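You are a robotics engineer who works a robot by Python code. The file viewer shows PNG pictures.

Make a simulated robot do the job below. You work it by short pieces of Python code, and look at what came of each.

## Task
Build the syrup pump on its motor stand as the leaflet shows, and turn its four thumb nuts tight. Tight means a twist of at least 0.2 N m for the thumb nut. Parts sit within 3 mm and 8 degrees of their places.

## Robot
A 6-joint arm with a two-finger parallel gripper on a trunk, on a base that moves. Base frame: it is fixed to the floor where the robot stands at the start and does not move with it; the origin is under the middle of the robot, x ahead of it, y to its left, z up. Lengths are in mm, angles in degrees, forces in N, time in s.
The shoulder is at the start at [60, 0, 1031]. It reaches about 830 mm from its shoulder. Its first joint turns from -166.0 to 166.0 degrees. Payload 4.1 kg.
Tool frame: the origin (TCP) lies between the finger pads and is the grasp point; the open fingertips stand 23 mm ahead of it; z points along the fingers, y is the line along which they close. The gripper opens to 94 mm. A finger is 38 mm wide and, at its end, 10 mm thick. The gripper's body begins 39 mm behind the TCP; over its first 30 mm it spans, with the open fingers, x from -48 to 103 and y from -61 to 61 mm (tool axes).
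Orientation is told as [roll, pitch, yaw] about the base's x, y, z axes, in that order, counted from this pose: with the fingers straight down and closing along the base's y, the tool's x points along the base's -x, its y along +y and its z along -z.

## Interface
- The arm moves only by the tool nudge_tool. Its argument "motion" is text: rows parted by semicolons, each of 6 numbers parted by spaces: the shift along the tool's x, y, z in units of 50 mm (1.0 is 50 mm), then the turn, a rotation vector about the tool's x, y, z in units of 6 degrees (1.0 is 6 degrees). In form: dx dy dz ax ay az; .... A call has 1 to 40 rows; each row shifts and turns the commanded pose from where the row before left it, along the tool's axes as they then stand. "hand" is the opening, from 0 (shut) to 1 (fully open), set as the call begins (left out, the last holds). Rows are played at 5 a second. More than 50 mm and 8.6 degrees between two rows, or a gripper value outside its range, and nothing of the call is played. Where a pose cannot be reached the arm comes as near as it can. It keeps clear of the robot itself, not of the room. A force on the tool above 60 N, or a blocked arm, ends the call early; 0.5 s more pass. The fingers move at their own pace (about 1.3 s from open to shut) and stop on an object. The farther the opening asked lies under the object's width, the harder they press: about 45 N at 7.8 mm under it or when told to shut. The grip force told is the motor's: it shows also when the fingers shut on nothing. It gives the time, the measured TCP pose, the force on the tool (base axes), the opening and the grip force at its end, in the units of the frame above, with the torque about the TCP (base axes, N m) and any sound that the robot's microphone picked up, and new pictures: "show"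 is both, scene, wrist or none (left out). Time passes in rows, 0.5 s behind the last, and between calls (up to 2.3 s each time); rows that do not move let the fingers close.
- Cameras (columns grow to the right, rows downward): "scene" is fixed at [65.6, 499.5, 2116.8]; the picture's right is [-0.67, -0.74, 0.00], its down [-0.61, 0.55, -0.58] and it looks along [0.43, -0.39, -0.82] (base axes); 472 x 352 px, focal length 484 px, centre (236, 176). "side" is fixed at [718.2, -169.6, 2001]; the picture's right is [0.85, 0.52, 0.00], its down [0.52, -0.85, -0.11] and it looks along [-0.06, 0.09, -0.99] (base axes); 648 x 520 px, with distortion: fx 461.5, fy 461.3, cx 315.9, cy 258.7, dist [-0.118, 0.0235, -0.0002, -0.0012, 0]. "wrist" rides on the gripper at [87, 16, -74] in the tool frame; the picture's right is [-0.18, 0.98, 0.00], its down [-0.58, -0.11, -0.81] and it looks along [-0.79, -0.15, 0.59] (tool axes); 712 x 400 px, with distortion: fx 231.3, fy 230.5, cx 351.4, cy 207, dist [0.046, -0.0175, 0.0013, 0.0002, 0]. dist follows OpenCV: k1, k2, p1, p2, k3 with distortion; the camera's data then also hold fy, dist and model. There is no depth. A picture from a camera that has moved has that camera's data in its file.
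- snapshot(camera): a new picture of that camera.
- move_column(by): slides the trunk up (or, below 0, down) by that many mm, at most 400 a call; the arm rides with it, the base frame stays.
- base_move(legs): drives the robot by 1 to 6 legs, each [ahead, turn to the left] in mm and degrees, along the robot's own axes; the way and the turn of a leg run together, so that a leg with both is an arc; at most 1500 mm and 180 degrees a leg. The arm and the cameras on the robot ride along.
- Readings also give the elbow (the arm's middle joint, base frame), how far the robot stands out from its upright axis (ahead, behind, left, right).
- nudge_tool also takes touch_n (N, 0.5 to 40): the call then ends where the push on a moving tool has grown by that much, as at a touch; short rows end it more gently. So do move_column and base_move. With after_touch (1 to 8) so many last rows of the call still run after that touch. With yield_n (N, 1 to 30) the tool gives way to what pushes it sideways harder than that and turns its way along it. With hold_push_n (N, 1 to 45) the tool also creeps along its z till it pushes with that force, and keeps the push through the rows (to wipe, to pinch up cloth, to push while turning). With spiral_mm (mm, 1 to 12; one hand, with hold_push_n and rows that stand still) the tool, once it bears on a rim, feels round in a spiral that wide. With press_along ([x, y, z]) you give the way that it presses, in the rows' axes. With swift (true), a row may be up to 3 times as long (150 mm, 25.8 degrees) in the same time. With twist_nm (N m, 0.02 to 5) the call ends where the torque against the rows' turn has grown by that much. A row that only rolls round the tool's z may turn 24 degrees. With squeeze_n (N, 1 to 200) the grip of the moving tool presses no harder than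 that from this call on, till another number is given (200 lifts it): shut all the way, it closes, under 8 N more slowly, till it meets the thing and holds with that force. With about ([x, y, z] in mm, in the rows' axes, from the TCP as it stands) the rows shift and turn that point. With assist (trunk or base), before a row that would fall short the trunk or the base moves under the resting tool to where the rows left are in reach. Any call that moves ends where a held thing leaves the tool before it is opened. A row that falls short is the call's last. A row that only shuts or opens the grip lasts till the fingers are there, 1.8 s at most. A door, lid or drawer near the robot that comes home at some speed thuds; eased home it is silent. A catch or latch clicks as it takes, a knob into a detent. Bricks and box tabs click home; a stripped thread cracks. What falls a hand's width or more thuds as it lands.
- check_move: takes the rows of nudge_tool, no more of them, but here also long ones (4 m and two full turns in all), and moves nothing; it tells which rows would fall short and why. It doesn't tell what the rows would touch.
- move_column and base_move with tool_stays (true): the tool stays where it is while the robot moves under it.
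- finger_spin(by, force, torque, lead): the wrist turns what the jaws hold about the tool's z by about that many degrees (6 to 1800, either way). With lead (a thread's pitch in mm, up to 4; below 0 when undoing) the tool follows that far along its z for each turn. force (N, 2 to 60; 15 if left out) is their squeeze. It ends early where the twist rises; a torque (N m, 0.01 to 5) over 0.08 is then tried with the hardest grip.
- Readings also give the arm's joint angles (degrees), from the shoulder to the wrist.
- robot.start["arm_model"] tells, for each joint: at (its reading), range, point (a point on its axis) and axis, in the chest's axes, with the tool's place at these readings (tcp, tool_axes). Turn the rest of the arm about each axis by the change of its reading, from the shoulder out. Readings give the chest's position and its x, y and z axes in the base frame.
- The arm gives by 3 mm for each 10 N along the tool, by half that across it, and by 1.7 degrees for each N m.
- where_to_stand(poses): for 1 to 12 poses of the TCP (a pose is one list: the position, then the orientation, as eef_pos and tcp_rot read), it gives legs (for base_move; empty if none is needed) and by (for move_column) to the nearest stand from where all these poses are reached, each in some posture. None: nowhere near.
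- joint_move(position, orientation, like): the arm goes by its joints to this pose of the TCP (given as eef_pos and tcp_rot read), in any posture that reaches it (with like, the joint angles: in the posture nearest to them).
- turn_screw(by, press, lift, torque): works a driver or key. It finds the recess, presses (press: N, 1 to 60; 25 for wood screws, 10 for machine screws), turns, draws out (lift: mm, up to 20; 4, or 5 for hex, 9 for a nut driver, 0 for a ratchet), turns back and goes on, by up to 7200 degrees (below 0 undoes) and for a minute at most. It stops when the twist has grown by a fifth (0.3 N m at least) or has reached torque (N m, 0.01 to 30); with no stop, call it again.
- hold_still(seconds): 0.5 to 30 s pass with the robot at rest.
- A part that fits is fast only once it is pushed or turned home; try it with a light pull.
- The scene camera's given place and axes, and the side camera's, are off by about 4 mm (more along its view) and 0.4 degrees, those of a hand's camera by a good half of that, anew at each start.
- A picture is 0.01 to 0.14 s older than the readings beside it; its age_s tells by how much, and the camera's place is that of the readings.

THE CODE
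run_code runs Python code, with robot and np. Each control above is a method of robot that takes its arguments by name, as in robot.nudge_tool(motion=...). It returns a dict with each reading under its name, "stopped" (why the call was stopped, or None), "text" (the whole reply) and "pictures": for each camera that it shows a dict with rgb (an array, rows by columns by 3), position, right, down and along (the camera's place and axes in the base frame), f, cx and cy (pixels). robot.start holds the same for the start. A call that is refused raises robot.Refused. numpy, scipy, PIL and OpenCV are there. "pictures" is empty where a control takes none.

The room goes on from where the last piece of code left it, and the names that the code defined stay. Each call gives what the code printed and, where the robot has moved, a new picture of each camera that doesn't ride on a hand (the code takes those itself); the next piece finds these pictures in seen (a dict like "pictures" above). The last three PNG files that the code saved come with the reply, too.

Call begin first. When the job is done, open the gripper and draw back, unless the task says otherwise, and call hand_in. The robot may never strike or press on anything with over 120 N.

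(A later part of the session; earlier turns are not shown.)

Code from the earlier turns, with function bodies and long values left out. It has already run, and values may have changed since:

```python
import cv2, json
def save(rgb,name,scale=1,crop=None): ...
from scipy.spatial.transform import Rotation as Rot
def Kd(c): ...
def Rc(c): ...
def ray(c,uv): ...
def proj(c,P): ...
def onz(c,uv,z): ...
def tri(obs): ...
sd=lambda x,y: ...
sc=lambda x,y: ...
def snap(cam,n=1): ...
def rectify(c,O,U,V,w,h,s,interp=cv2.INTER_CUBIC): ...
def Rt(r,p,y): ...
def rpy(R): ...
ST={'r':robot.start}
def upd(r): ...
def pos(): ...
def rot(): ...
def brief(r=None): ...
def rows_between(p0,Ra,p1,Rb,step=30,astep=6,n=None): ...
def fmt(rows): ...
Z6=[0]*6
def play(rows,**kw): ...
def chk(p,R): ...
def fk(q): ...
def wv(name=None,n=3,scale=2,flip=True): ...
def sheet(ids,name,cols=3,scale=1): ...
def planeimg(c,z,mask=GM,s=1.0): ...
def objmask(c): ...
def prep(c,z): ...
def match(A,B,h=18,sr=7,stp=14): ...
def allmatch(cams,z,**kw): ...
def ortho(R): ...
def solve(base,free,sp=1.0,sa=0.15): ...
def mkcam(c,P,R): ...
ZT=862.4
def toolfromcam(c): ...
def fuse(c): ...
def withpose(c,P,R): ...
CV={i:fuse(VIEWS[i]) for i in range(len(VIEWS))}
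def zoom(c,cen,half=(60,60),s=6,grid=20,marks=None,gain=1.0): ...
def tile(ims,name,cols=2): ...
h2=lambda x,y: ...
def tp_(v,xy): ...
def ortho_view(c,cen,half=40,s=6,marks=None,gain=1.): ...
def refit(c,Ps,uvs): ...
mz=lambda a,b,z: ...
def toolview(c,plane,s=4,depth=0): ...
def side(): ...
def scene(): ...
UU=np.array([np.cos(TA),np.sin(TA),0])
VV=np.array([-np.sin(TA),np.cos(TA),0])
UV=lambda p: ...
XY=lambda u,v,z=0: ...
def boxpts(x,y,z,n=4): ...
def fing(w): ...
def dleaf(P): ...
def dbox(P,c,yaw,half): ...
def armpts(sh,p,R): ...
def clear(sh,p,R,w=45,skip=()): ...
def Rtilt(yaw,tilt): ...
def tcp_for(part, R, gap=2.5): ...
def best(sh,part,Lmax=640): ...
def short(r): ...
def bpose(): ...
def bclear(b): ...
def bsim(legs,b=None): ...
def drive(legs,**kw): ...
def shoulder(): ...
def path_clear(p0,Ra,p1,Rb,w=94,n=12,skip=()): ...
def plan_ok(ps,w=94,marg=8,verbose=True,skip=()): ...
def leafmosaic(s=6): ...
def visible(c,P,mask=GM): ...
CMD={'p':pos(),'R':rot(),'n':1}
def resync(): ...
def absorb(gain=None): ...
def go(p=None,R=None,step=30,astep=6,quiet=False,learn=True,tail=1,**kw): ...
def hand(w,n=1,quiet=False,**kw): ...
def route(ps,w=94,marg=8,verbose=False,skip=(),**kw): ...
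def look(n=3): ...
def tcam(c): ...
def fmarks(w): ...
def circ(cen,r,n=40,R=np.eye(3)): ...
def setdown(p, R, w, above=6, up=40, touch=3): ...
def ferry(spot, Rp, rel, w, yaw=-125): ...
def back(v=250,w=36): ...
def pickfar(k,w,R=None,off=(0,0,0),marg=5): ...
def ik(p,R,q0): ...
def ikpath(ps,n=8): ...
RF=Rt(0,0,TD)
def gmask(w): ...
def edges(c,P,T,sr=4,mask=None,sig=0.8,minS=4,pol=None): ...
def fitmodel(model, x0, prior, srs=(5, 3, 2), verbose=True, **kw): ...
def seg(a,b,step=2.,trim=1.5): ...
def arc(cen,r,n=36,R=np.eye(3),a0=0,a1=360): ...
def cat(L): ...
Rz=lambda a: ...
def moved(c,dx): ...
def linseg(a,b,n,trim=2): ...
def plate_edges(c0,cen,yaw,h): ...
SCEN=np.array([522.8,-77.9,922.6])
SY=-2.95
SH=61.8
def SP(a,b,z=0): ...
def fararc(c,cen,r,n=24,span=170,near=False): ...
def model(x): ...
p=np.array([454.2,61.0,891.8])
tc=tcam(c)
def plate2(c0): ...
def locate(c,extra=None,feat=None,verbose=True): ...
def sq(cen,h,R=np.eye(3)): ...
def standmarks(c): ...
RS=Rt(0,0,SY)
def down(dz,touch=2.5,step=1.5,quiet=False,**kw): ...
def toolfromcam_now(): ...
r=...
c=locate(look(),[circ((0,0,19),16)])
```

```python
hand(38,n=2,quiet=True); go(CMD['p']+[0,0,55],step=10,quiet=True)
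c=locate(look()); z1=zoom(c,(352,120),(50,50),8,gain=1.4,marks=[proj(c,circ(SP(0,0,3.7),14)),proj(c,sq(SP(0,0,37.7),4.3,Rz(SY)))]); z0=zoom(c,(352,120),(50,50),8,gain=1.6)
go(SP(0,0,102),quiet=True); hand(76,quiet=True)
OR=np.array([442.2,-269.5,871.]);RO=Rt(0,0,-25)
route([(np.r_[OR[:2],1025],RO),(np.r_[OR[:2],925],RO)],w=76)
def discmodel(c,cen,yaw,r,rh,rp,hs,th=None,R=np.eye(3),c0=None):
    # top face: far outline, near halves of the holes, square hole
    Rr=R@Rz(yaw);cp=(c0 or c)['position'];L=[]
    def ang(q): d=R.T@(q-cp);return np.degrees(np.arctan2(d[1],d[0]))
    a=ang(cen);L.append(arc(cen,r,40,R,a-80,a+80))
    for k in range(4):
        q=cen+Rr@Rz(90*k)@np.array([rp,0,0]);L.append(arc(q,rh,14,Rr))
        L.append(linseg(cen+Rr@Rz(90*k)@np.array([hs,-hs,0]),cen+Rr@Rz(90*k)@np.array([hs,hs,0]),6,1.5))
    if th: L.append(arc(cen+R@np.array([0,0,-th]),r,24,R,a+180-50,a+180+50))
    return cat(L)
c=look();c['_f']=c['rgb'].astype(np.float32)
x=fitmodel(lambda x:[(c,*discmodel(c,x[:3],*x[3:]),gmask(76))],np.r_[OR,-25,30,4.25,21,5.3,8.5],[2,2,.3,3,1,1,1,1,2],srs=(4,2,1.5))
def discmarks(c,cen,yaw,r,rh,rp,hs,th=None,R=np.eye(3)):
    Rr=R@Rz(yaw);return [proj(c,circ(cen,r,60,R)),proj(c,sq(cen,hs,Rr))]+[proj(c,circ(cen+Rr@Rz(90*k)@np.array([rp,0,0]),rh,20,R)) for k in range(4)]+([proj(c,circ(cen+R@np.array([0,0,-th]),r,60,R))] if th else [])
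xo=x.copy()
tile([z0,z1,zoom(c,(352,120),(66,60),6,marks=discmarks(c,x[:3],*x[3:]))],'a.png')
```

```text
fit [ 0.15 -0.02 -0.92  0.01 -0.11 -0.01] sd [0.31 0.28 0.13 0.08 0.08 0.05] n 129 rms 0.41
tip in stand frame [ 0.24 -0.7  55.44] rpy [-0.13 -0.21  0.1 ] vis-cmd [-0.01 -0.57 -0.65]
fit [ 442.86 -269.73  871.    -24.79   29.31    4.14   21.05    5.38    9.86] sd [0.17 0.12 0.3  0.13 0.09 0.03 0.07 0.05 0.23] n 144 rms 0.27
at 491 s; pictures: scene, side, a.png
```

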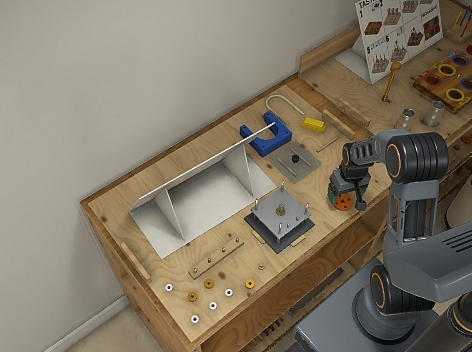

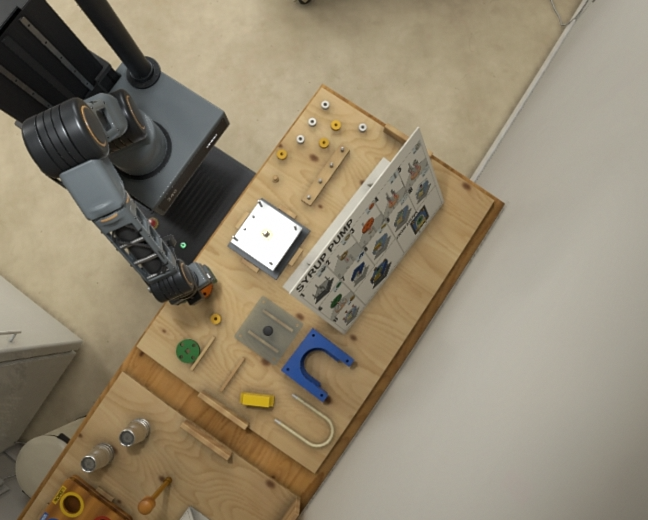

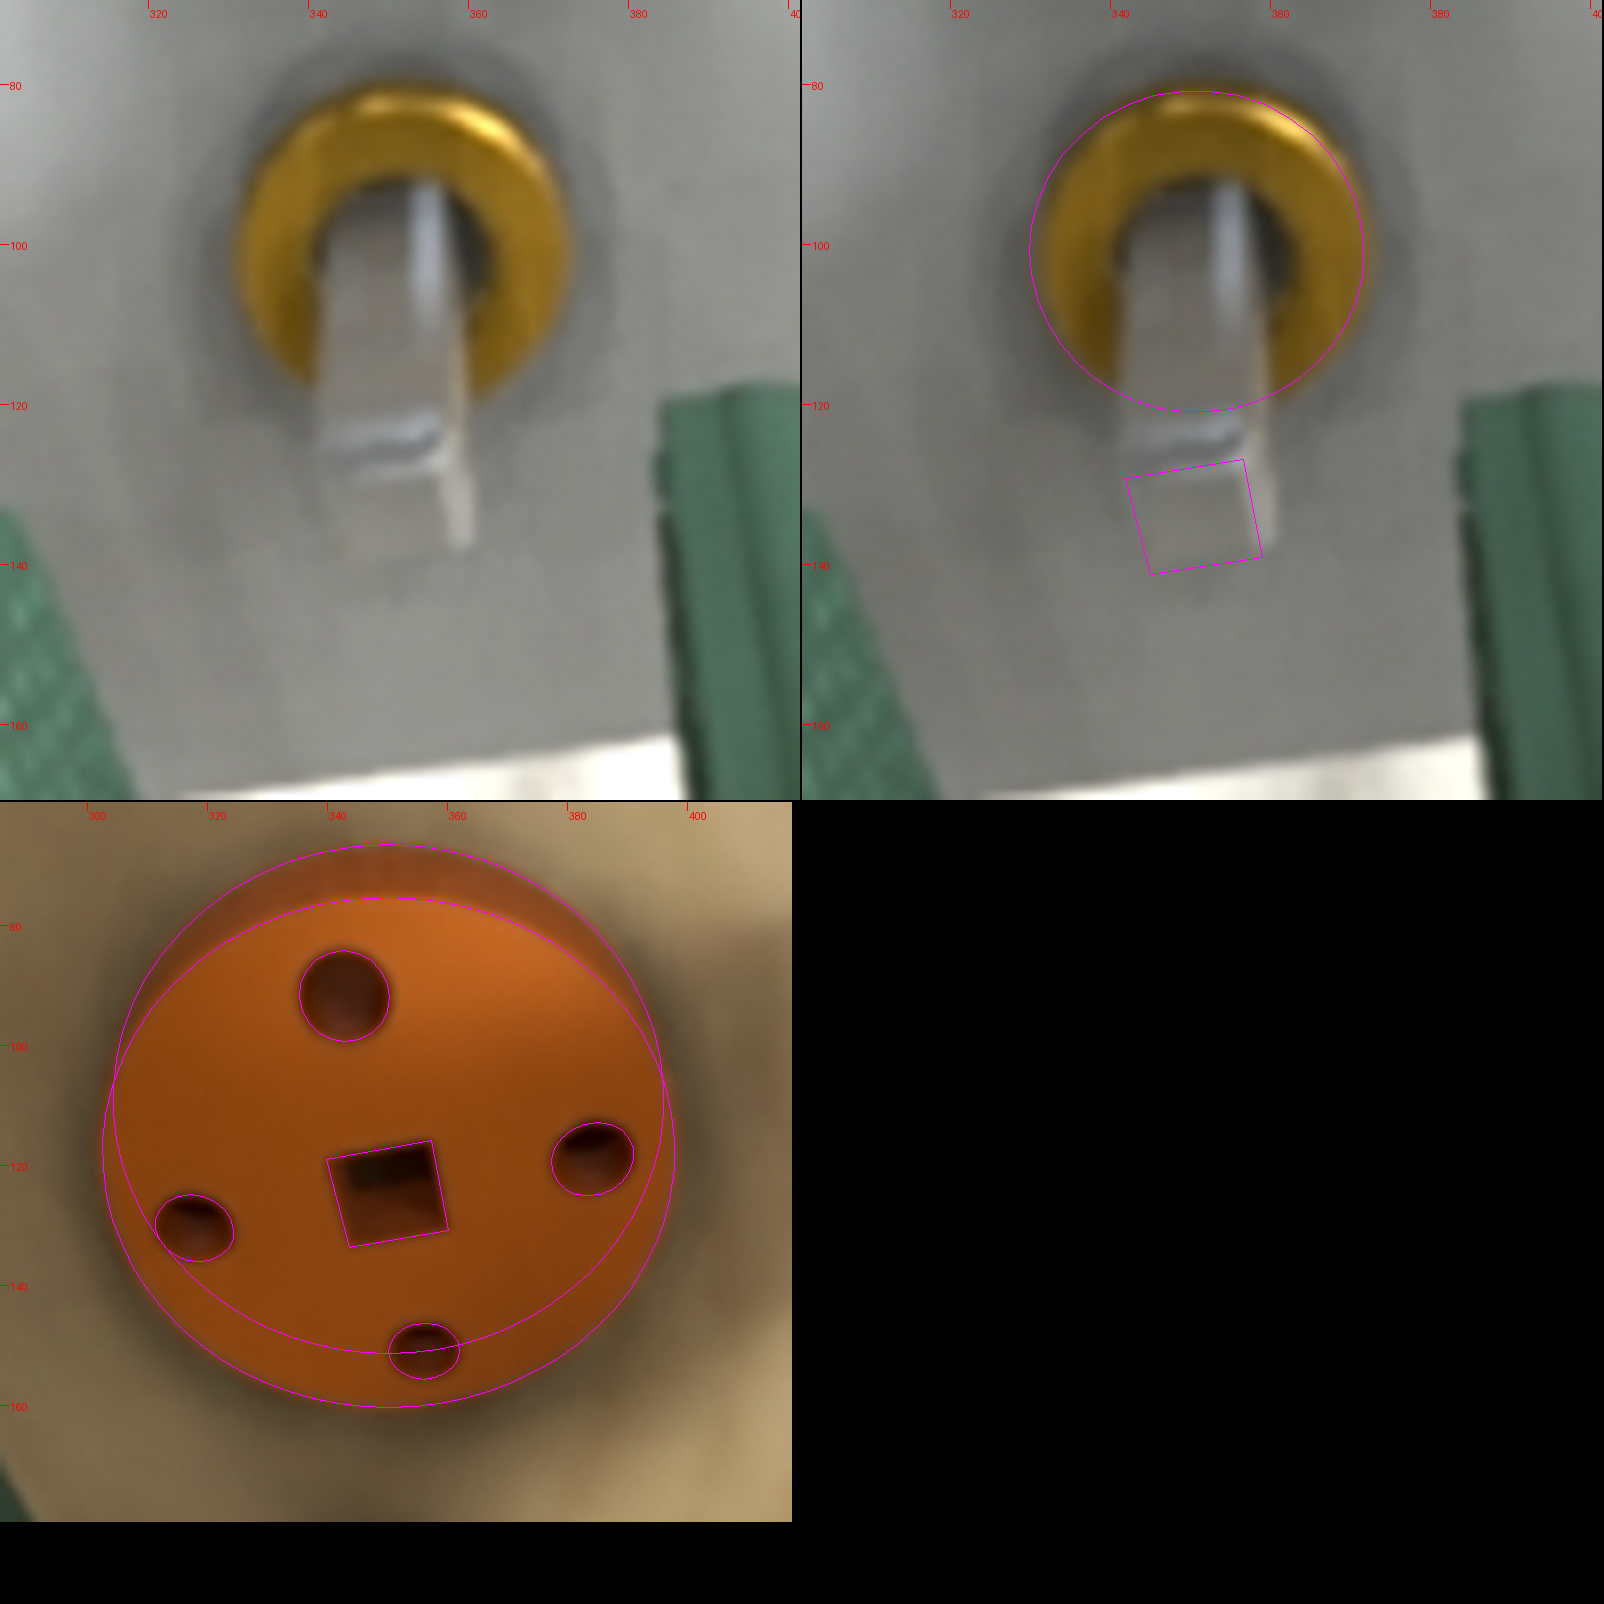

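```python
p=np.r_[442.4,-269.6,ZT+25];RO=Rt(0,0,-24.8)
hand(70,quiet=True)
go(p+[0,0,14],RO,quiet=True); r=go(p,RO,touch_n=4); assert not r['stopped']
hand(0,n=3,squeeze_n=25)
go(p+[0,0,30],RO,step=8,quiet=True)
c=look()
UP=np.diag([1.,-1,-1])   # part frame (z up) in tool frame
def tool_cam(c):
    t=tcam(c);t['_f']=c['rgb'].astype(np.float32);return t
def Rpart(ax,ay): return Rot.from_rotvec(np.radians([ax,ay,0])).as_matrix()@UP
def fit_disc_in_hand(c,dims,z0):
    t=tool_cam(c);m=gmask(c['w']+1)
    x=fitmodel(lambda x:[(t,*discmodel(t,x[:3],x[3],*dims,R=Rpart(x[4],x[5])),m)],[0,0,z0,0,0,0],[2,1,2,3,1,1],srs=(4,2,1.5))
    return x,zoom(c,(352,150),(80,66),6,marks=discmarks(t,x[:3],x[3],*dims,R=Rpart(x[4],x[5])),gain=1.3)
ODIM=(29.35,4.15,21.0,5.38,10)
xh,z=fit_disc_in_hand(c,ODIM,15); save(z,'a.png')
```

```text
t 493.7 pos [444.3, -269.5, 886.9] rot [-0.1, 0.0, -24.8] F [0.8, -0.1, 0.0] M [0.02, -0.03, -0.02] w 70.0 g 0.0 | stop: None ["joints allow a turn about the tool's z of: [180.0, -160.0]"]
t 495.3 pos [444.2, -269.4, 886.8] rot [-0.1, 0.0, -24.8] F [-0.2, -0.1, 0.1] M [0.02, -0.01, 0.02] w 57.8 g 22.1 | stop: None ['mean force: [0.04, -0.1, 0.06]', "joints allow a turn about the tool's z of: [180.0, -160.0]"]
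fit [-0.13  0.17 16.02 -0.13  0.05 -0.08] sd [0.11 0.04 0.14 0.15 0.17 0.17] n 130 rms 0.45
at 497 s; pictures: scene, side, a.png
```

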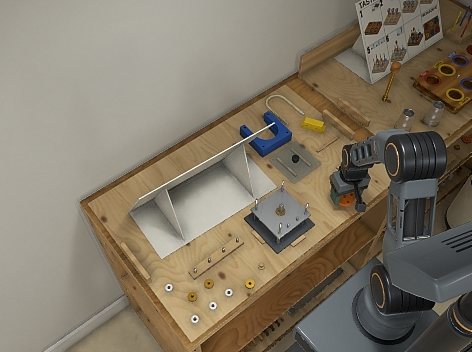

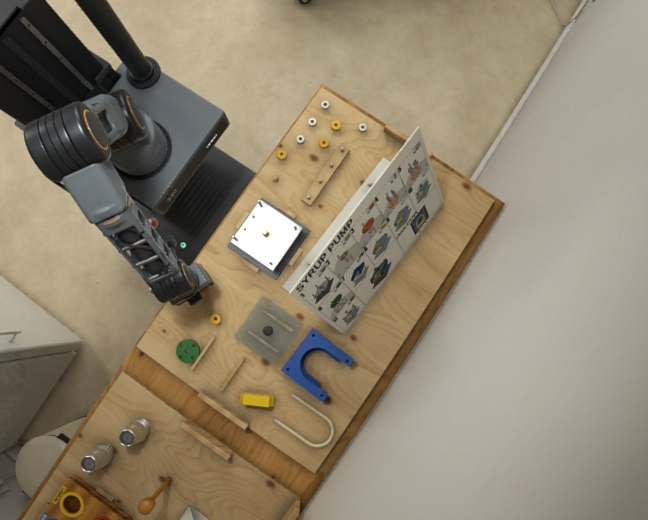

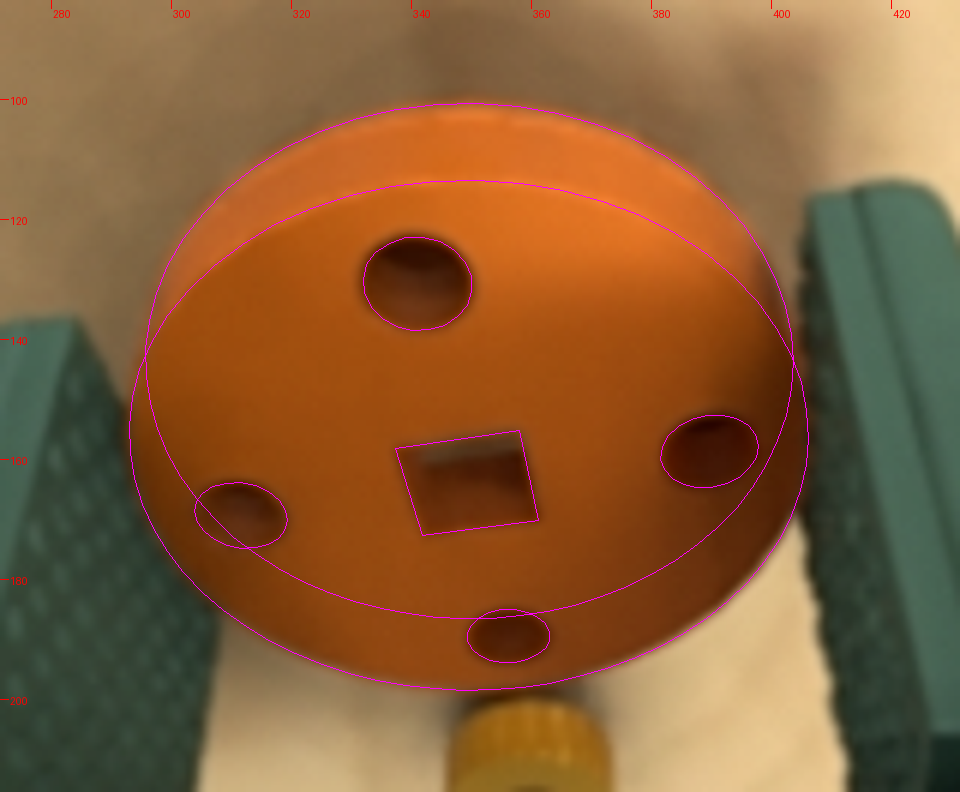

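```python
def align(target,inhand,yawt=0.,extra=None,feat=None,tol=0.25,it=3,Rin=None):
    # target: (a,b) in the stand frame; inhand: point in the tool frame that should be over it
    for k in range(it):
        c=locate(look(),extra,feat,verbose=False)
        q=Rz(SY).T@(c['fp']+c['fR']@np.array(inhand)-SCEN); e=np.array(target)-q[:2]
        Rw=Rt(0,0,SY+yawt) if Rin is None else Rin
        rv=Rot.from_matrix(Rw@c['fR'].T).as_rotvec()
        print('  part at',q,'err',e,'rot err',np.degrees(rv))
        if (np.linalg.norm(e)<tol and np.degrees(np.linalg.norm(rv))<0.5) or k==it-1: break
        dR=Rot.from_rotvec(rv if np.degrees(np.linalg.norm(rv))>0.35 else rv*0).as_matrix()
        lever=c['fR']@np.array(inhand)
        go(CMD['p']+Rz(SY)@np.r_[e,0]-(dR@lever-lever),dR@CMD['R'],quiet=True,learn=False)
    c['q']=q
    return c
route([(np.r_[p[:2],1030],RO),(SP(0,0,107),RS)],w=60,marg=5)
go(SP(0,0,37.7+26+4),RS,step=10,quiet=True)
ex=[np.vstack([circ((0,0,15),31),circ((0,0,27),31)])]
c=align((0,0),(xh[0],xh[1],26),extra=ex)
save(zoom(c,(356,125),(150,120),4,marks=standmarks(c)),'a.png')
r=down(14,3,0.7)
```

```text
tip in stand frame [-0.57 -0.64 44.74] rpy [-0.12 -0.18  0.03] vis-cmd [-0.76 -0.44 -0.14]
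  part at [-0.44 -0.48 41.74] err [0.44 0.48] rot err [ 0.13  0.18 -0.03]
tip in stand frame [ 0.25  0.18 44.57] rpy [-0.12 -0.17  0.01] vis-cmd [-0.35 -0.12 -0.31]
  part at [ 0.39  0.34 41.57] err [-0.39 -0.34] rot err [ 0.13  0.16 -0.01]
tip in stand frame [ 0.25  0.16 44.59] rpy [-0.12 -0.17  0.01] vis-cmd [ 0.06  0.19 -0.29]
  part at [ 0.39  0.33 41.59] err [-0.39 -0.33] rot err [ 0.13  0.16 -0.01]
down free  z 976.5 tip over plate 30.9 F [0.7, 0.4, -1.0] M [0.03, 0.0, 0.06] w 57.8 []
at 508 s; pictures: scene, side, a.png
```

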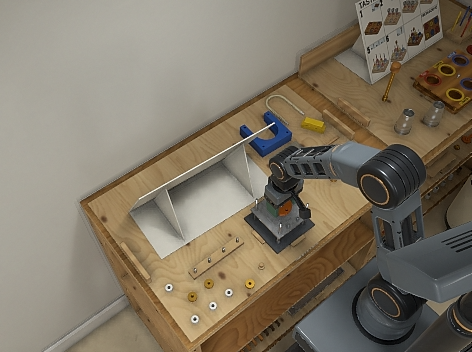

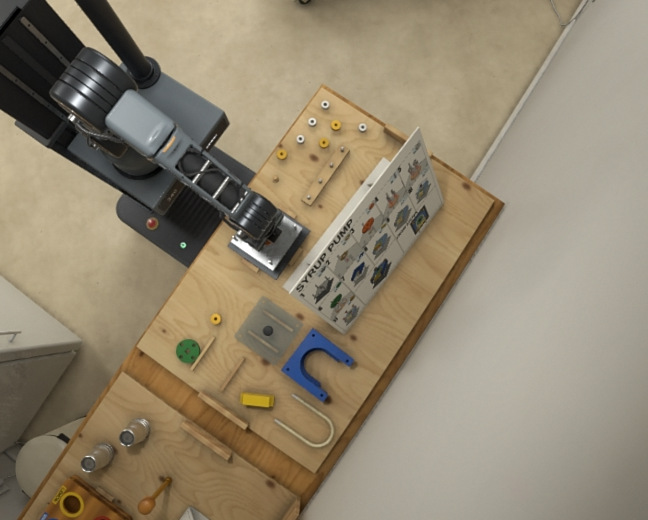

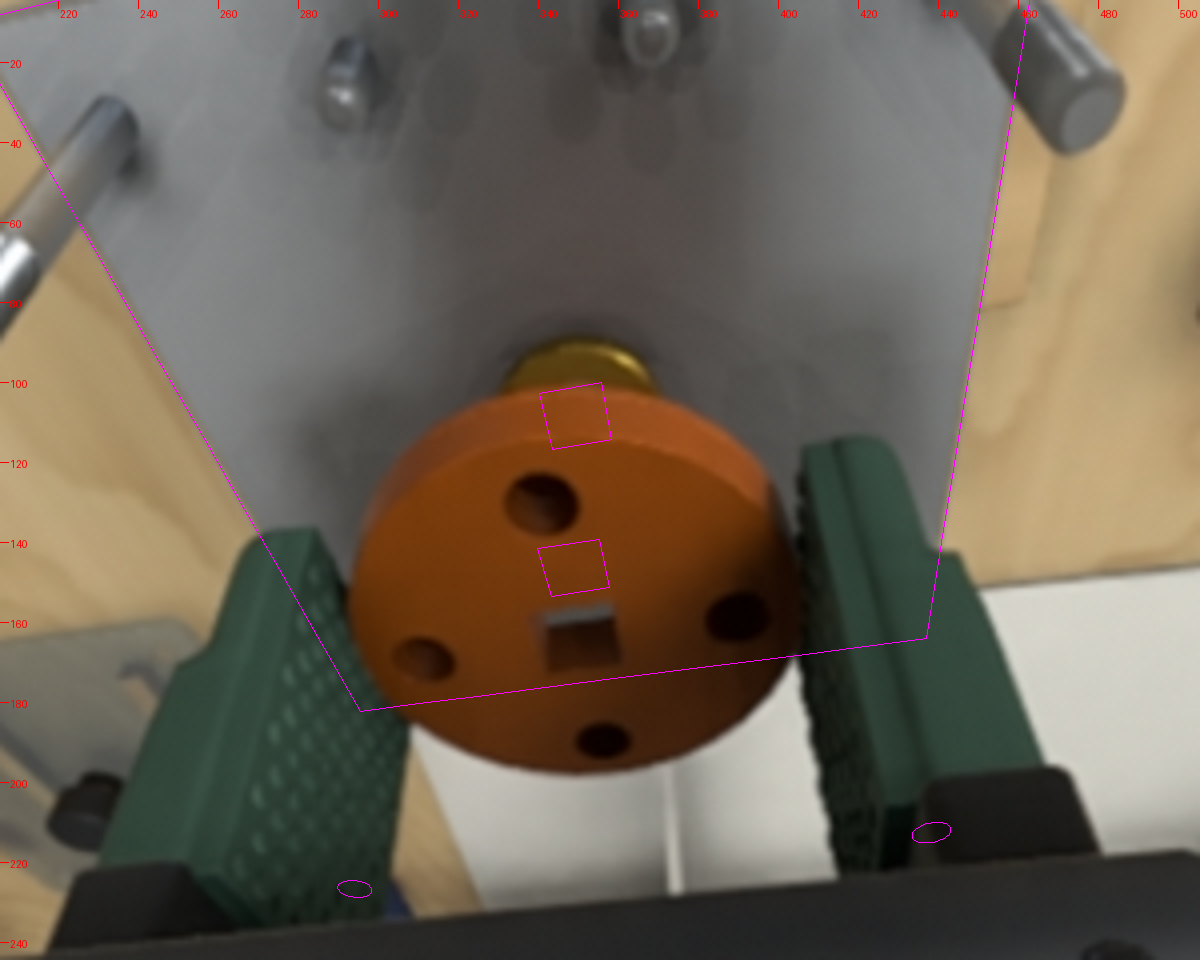

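```python
r=down(28,4,1.5)
c=locate(look(),ex); xh2,z=fit_disc_in_hand(c,ODIM,16)
print('disc top over plate',(c['fp']+c['fR']@xh2[:3]-SCEN))
if c['tip'][2]<8.5:
    hand(68,n=2,quiet=True); go(CMD['p']+[0,0,50],step=10,quiet=True)
    c=locate(look())
    x=fitmodel(lambda x:[(c,*discmodel(c,x[:3],x[3],*ODIM),gmask(68))],np.r_[SP(0,0,13.5),SY],[1,1,2,3],srs=(3,2,1.5))
    print(Rz(SY).T@(x[:3]-SCEN),x[3]-SY); ODP=x.copy()
    tile([z,zoom(c,(352,120),(80,66),6,marks=discmarks(c,x[:3],x[3],*ODIM))],'a.png')
```

```text
down TOUCH  z 952.4 tip over plate 6.8 F [1.5, -0.7, 1.2] M [0.0, 0.01, 0.02] w 57.8 []
fit [-0.76  0.09 -0.21 -0.01  0.01  0.04] sd [0.3  0.21 0.1  0.08 0.07 0.06] n 111 rms 0.33
tip in stand frame [0.38 0.07 6.5 ] rpy [-0.03 -0.26  0.07] vis-cmd [ 0.15  0.06 -0.28]
fit [-0.27  0.15 16.18 -0.01 -0.13 -0.25] sd [0.13 0.06 0.16 0.19 0.18 0.2 ] n 95 rms 0.64
disc top over plate [ 0.63  0.19 13.32]
fit [ 0.5  -0.09 -0.55 -0.03 -0.06  0.01] sd [0.34 0.27 0.13 0.08 0.08 0.06] n 127 rms 0.35
tip in stand frame [ 0.12 -0.24 56.18] rpy [-0.09 -0.35 -0.02] vis-cmd [-0.14 -0.29 -0.6 ]
fit [523.41 -77.6  935.85  -2.89] sd [0.08 0.04 0.14 0.14] n 126 rms 0.55
[ 0.59  0.33 13.25] 0.06249587282145752
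at 516 s; pictures: scene, side, a.png
```

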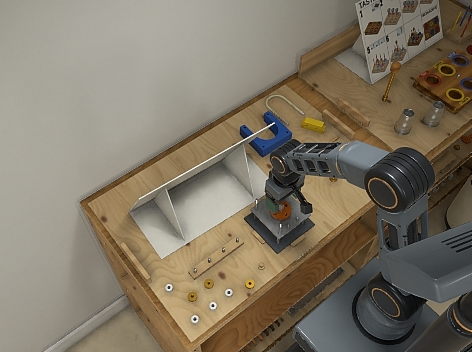

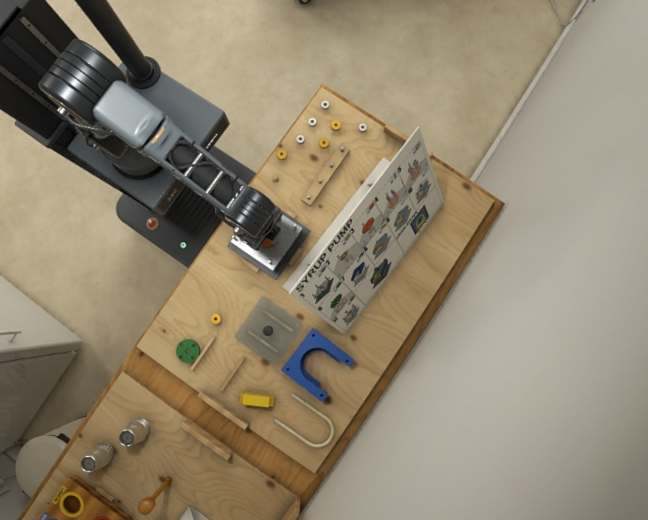

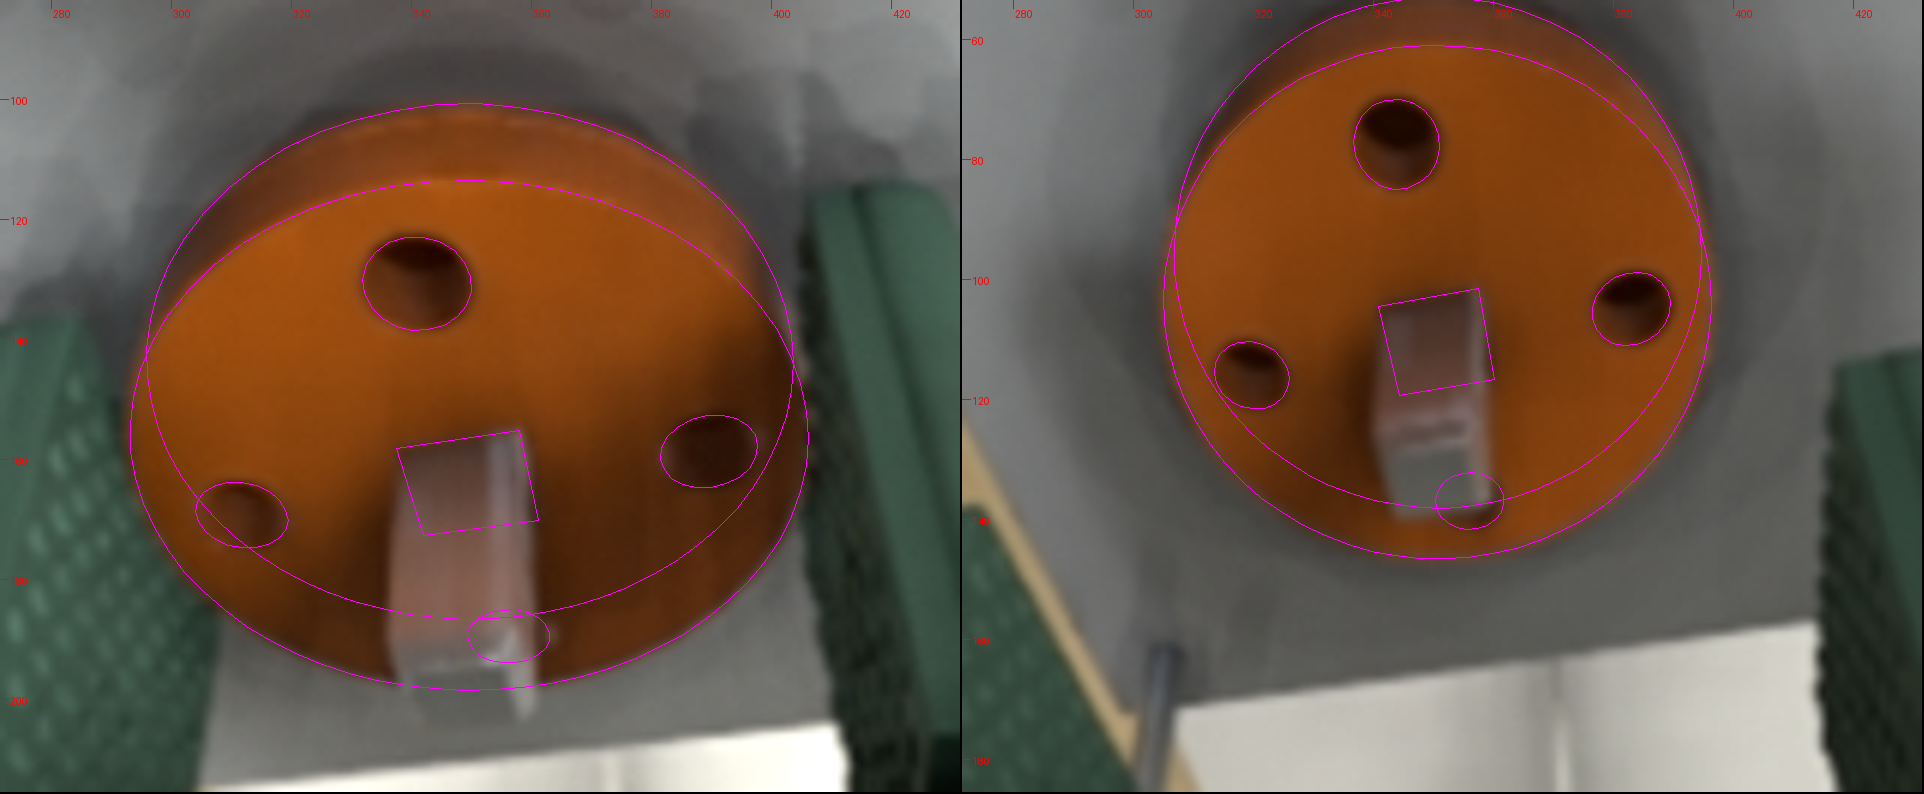

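```python
P4,e=tri([(CV[61],(513.5,88.6)),(CV[62],(539.1,33.0)),(CV[69],(364,196.3)),(CV[70],(211,107.3)),(CV[71],(208.9,151.8))]);print(P4,e)
print(tri([(CV[62],(528.9,23.6)),(CV[70],(220.5,91.1)),(CV[69],(363.3,182.1))]))
PINS=[np.r_[P4[:2],889]+50*k*VV for k in range(4)]
tile([ortho_view(CV[i],P,12,10) for P in PINS for i in (61,62,68,71,6) ],'b.png',5)
go(SP(0,0,105),quiet=True); hand(24,quiet=True)
p=np.r_[PINS[0][:2],0]-10*UU
route([(p+[0,0,1025],RS),(p+[0,0,922],RS)],w=24)
c=look()
save(zoom(c,(352,160),(70,60),7,marks=[proj(c,circ(np.r_[PINS[0][:2],z],r)) for z,r in((889,3.2),(874,4))]),'a.png')
```

```text
[555.77  60.88 890.99] [0.69 1.   0.69 0.81 0.68]
(array([555.55,  61.19, 872.72]), array([0.92, 0.76, 0.19]))
at 522 s; pictures: scene, side, b.png, a.png
```

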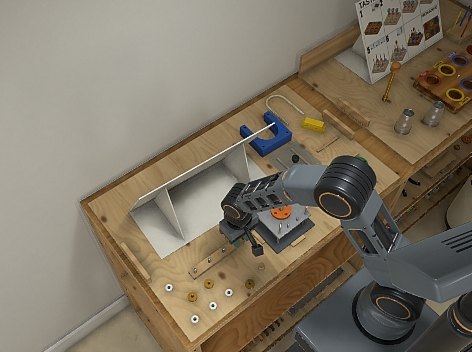

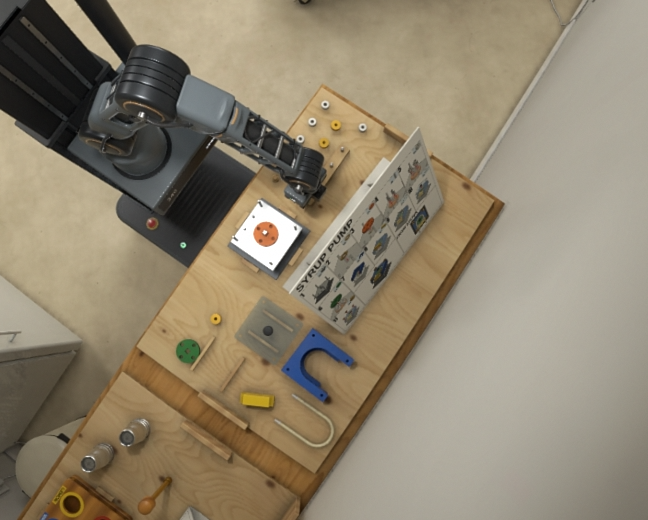

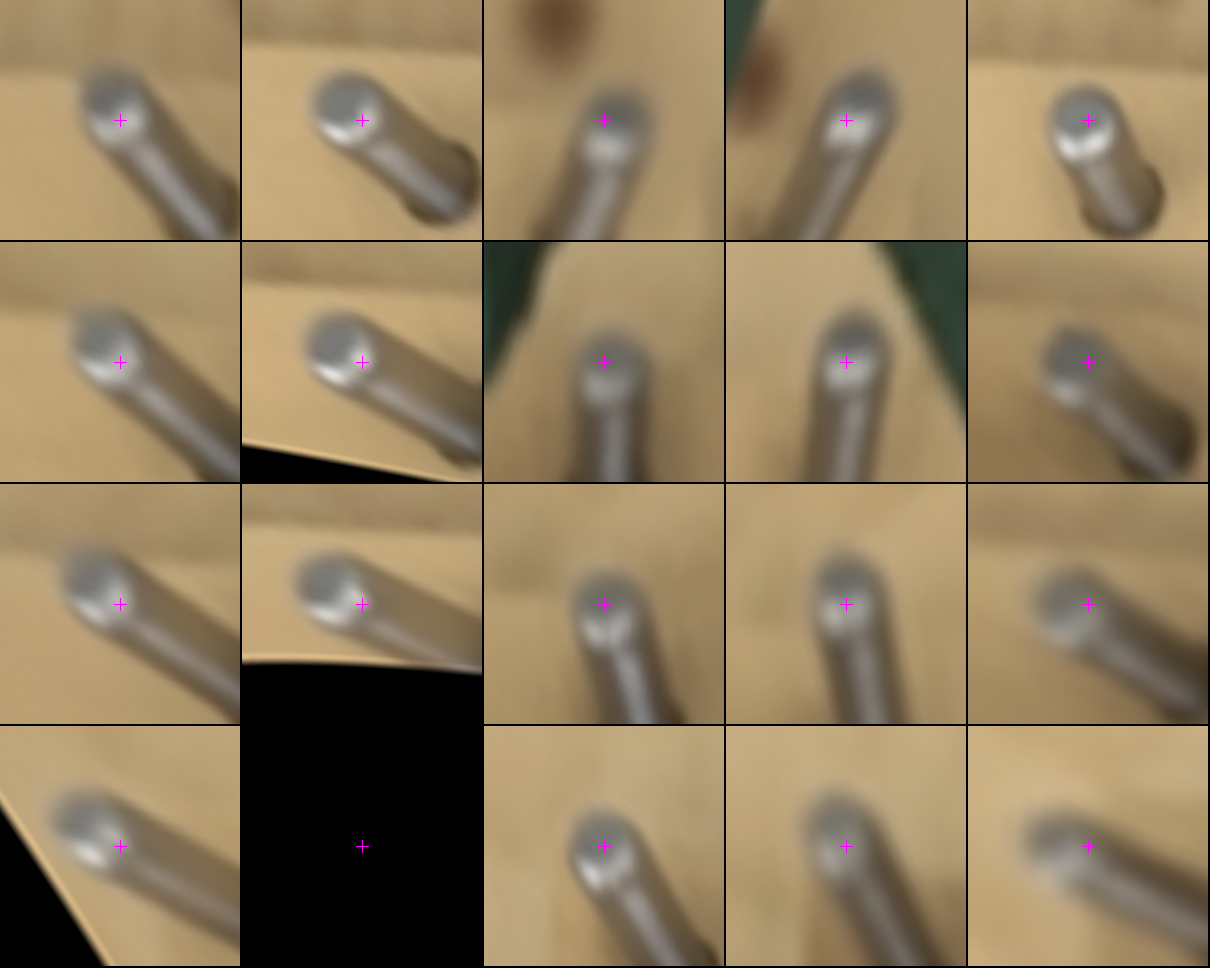

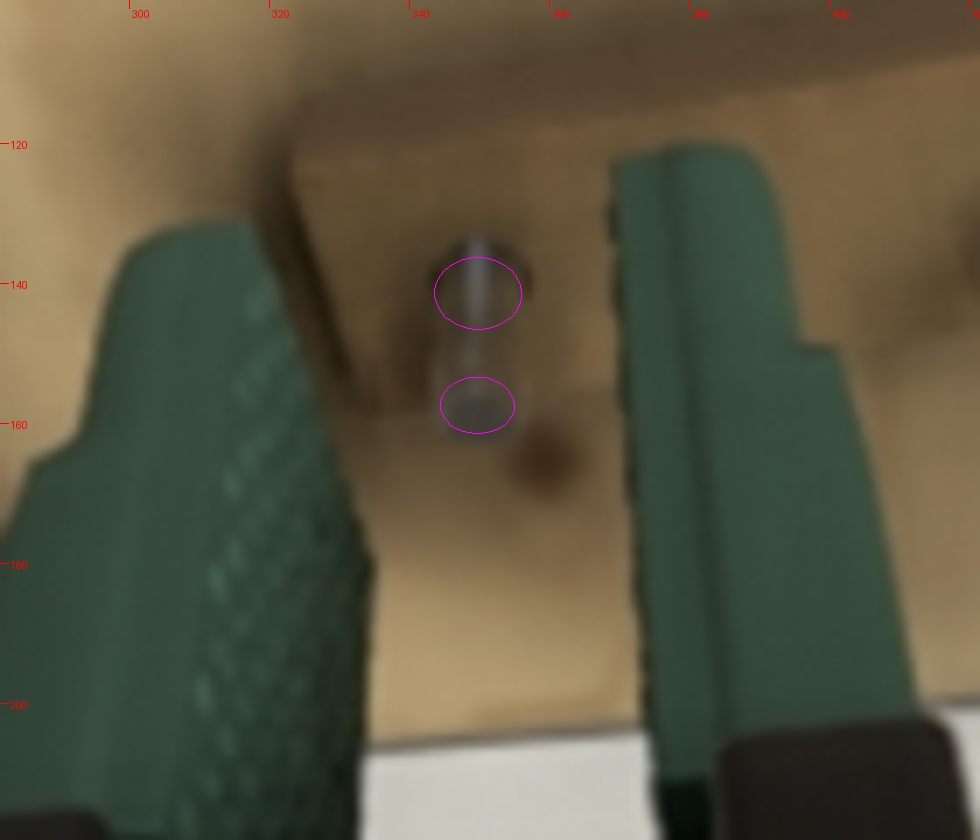

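```python
PINS=[np.array([555.9,60.8,890.6])+50*k*VV for k in range(4)]
def cylmarks(c,top,bot,r,R=np.eye(3)):
    top,bot=np.array(top,float),np.array(bot,float);ax=(top-bot)/np.linalg.norm(top-bot);s=np.cross(ax,top-c['position']);s/=np.linalg.norm(s)
    return [proj(c,circ(top,r,30,R)),proj(c,circ(bot,r,30,R)),proj(c,[top+r*s,bot+r*s]),proj(c,[top-r*s,bot-r*s])]
def pick_pin(k):
    p=np.r_[PINS[k][:2],900.]+10*UU
    if np.linalg.norm(CMD['p'][:2]-p[:2])>30: route([(np.r_[p[:2],1025],RS)],w=22,marg=5)
    hand(20,quiet=True); route([(p+[0,0,22],RS)],w=22,marg=5)
    r=go(p,RS,touch_n=3,quiet=True); assert not r['stopped']
    c0=look();t=tcam(c0)
    z0=zoom(c0,(348,140),(36,44),8,grid=10,gain=2,marks=cylmarks(t,(10,0,10.4),(10,0,27.6),4))
    r=hand(0,n=3,squeeze_n=18); assert 5<r['gripper_width']<9
    go(p+[0,0,22],RS,step=4,quiet=True); go(p+[0,0,125],RS,quiet=True)
    c=look(4)
    return c,z0
c,z0=pick_pin(0);t=tcam(c)
tile([z0,zoom(c,(348,135),(36,44),8,grid=10,gain=1.5),zoom(c,(348,135),(36,44),8,grid=10,gain=1.5,marks=cylmarks(t,(10,0,10.4),(10,0,36.6),4))],'a.png',3)
```

```text
t 527.3 pos [565.8, 60.3, 900.2] rot [0.0, 0.1, -3.0] F [0.3, 0.1, 0.1] M [-0.02, 0.0, 0.02] w 6.7 g 30.6 | stop: None ['mean force: [-0.03, -0.19, 0.3]', "joints allow a turn about the tool's z of: [150.0, -190.0]"]
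at 531 s; pictures: scene, side, a.png
```

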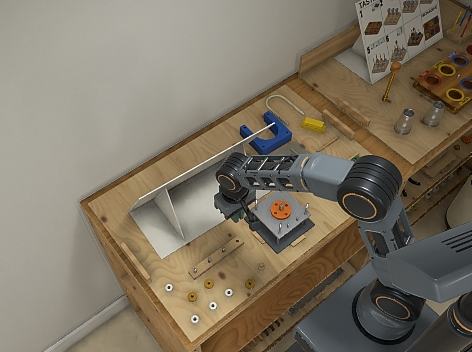

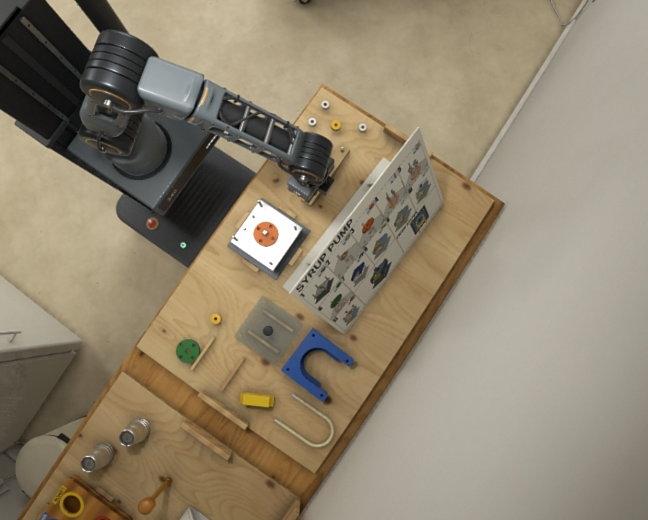

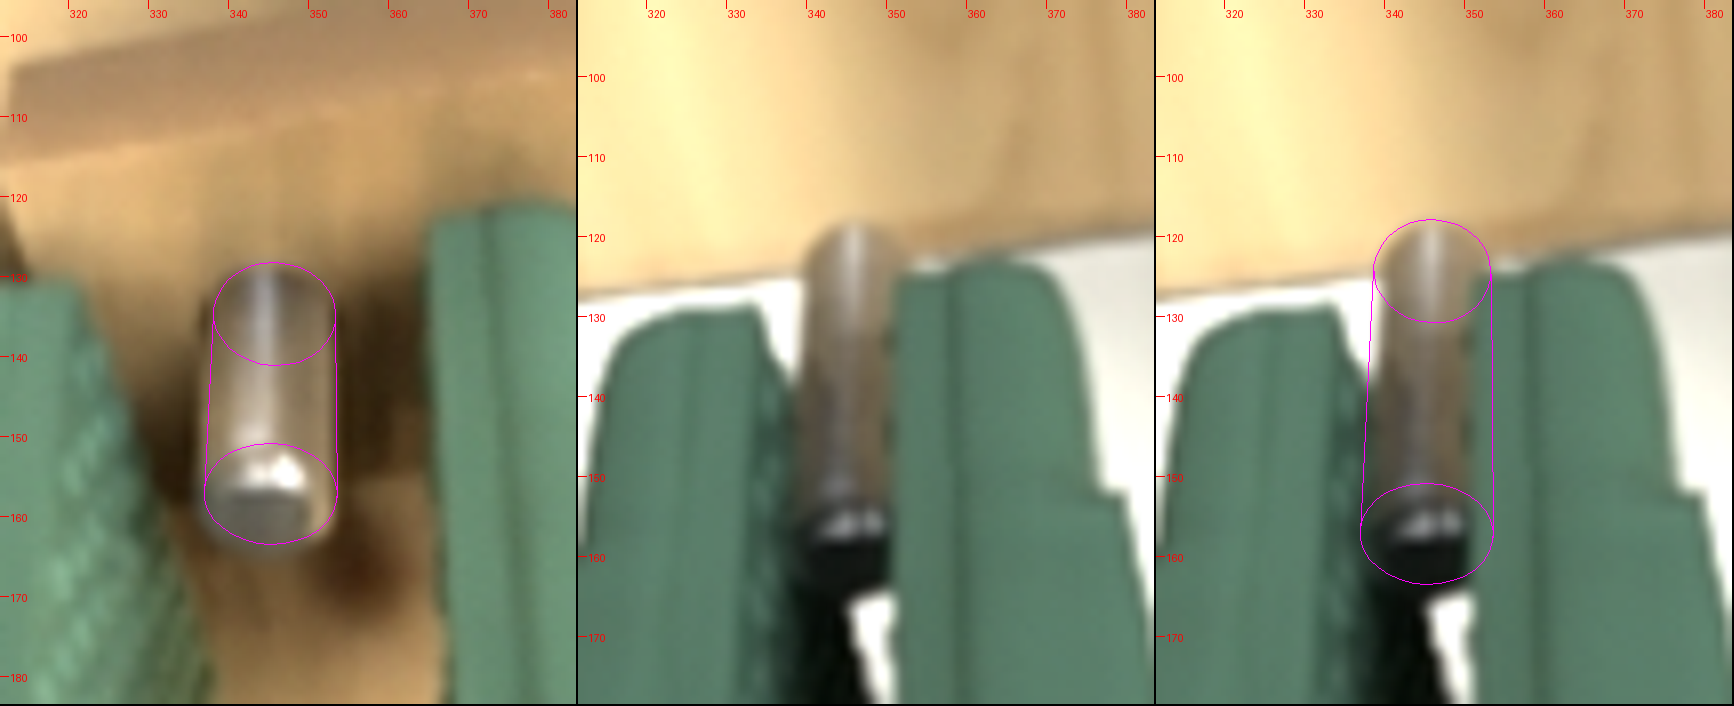

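```python
DC=np.array([0.55,0.3,13.4]);DY=0.05
def hole(k,z=None): return (DC+Rz(DY+90*k)@np.array([21.,0,0]))
def hidden(c,P,vols):
    m=np.zeros((400,712),np.uint8)
    for V in vols: cv2.fillConvexPoly(m,cv2.convexHull(np.clip(proj(c,V),-2000,2000).round().astype(np.int32)),1)
    m=cv2.dilate(m,np.ones((5,5),np.uint8));uv=np.clip(np.nan_to_num(proj(c,P)).round().astype(int),0,[711,399]);return m[uv[:,1],uv[:,0]]>0
SEATED=[]
def vols():
    return [np.vstack([sq(SP(0,0,z),5.5,Rz(SY)) for z in (13,38)])]+[np.vstack([circ(SP(*hole(k)[:2],z),r,12) for z in (13,h)]) for k,r,h in SEATED]+[np.vstack([circ(SP(a,b,z),3.3,8) for z in (0,56)]) for a in(-50,50) for b in(-50,50)]
def feat_disc(c):
    A=plate2(c);B=discmodel(c,SP(*DC),SY+DY,*ODIM)
    k=~hidden(c,A[0],[np.vstack([circ(SP(0,0,z),30) for z in(3,14)])]+vols());A=(A[0][k],A[1][k])
    k=~hidden(c,B[0],vols());return cat([A,(B[0][k],B[1][k])])
def pinvol(x): return [np.vstack([circ((x,0,z),4.6) for z in (8,38.5)])]
def over_hole(k,yawt,inh,zb,extra):
    R=Rt(0,0,SY+yawt);h=hole(k)
    p=SP(h[0],h[1],zb)-R@np.array(inh)
    ps=[(np.r_[SP(0,0)[:2]+(p-SP(0,0))[:2],1028],R)]
    if abs(yawt)>100: ps=[(SP(-10,20,108),Rt(0,0,SY+yawt/2))]+ps
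    route(ps,w=30,marg=5)
    go(p+[0,0,10],R,step=10,quiet=True);go(p,R,step=4,quiet=True)
    return align(h[:2],inh,yawt,extra,feat_disc,tol=0.45,it=3)
inh=(9.6,0.1,37.5)
c=over_hole(0,0,inh,13.4+3,pinvol(inh[0]))
save(zoom(c,(350,110),(80,70),6,gain=1.3,marks=discmarks(c,SP(*DC),SY+DY,*ODIM)),'a.png')
r=down(12,3,0.6)
```

```text
tip in stand frame [30.88  0.51 30.86] rpy [ 0.05 -0.06  0.03] vis-cmd [-0.28  0.13 -0.12]
  part at [21.29  0.62 16.35] err [ 0.26 -0.3 ] rot err [-0.04  0.06 -0.03]
down TOUCH  z 973.4 tip over plate 27.8 F [0.0, -0.2, 0.4] M [-0.04, -0.02, -0.02] w 6.7 []
at 538 s; pictures: scene, side, a.png
```

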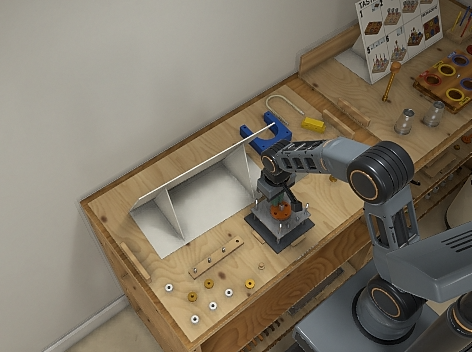

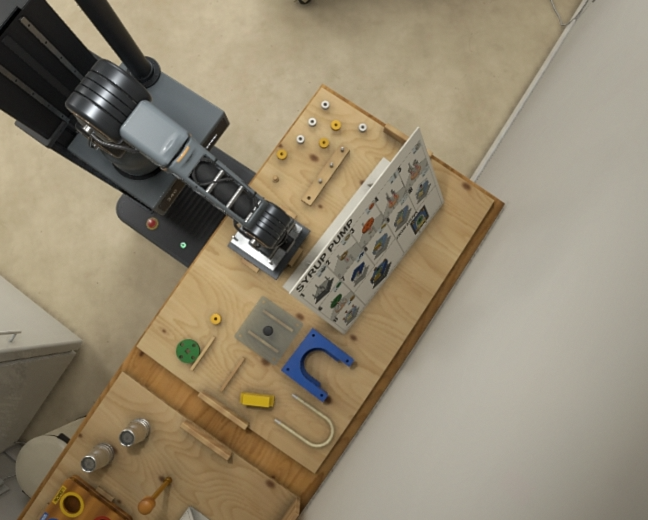

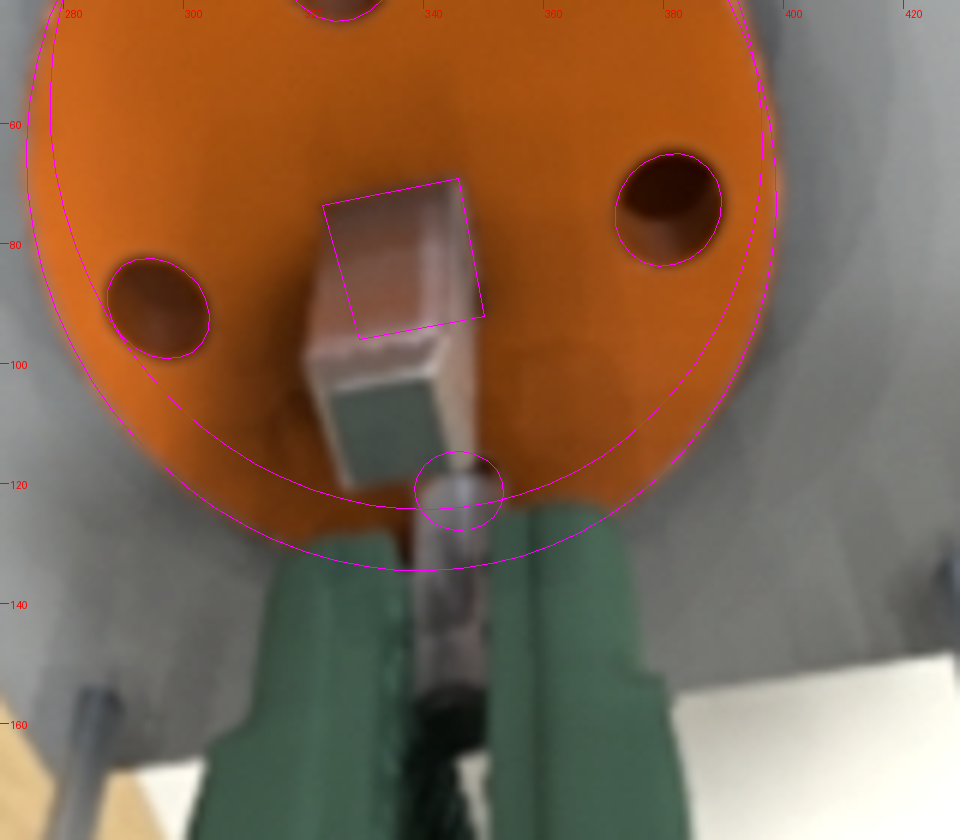

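```python
c=locate(look(),pinvol(inh[0]),feat_disc)
print(Rz(SY).T@(c['fp']+c['fR']@np.array(inh)-SCEN),hole(0),ST['r']['text'])
tile([zoom(c,(346,135),(30,40),10,gain=1.6,grid=10),zoom(c,(346,135),(30,40),10,gain=1.6,grid=10,marks=discmarks(c,SP(*DC),SY+DY,*ODIM))],'a.png')
```

```text
fit [ 0.28 -0.11 -0.9  -0.07 -0.05  0.02] sd [0.13 0.13 0.09 0.05 0.06 0.05] n 195 rms 0.59
tip in stand frame [30.47  0.61 27.25] rpy [-0.06 -0.05 -0.05] vis-cmd [-0.67  0.3  -0.57]
[20.89  0.7  12.74] [21.55  0.32 13.4 ] time: 538.0
eef_pos: [553.4, -78.6, 974.0]
tcp_rot: [0.0, -0.1, -3.0]
wrist_force: [0.4, -0.4, -0.2]
mean force: [-0.21, -0.33, 0.06]
moment: [0.01, 0.0, 0.02]
gripper_width: 6.7
grasp_force: 30.6
joint angles: [0.1, 22.1, 0.0, 113.2, 0.0, 44.7, 0.3]
elbow: [293.1, -66.3, 1364.8]
trunk travel left (down, up): [-518.0, 72.0]
robot x, y, heading: [75.4, -57.6, -2.6]
stands out: [522.0, 257.0, 272.0, 268.0]
chest position: [80.0, -57.3, 1088.0]
chest axes: [[0.999, -0.045, 0.0], [0.045, 0.999, -0.0001], [0.0, 0.0001, 1.0]]
at 538 s; pictures: scene, side, a.png
```

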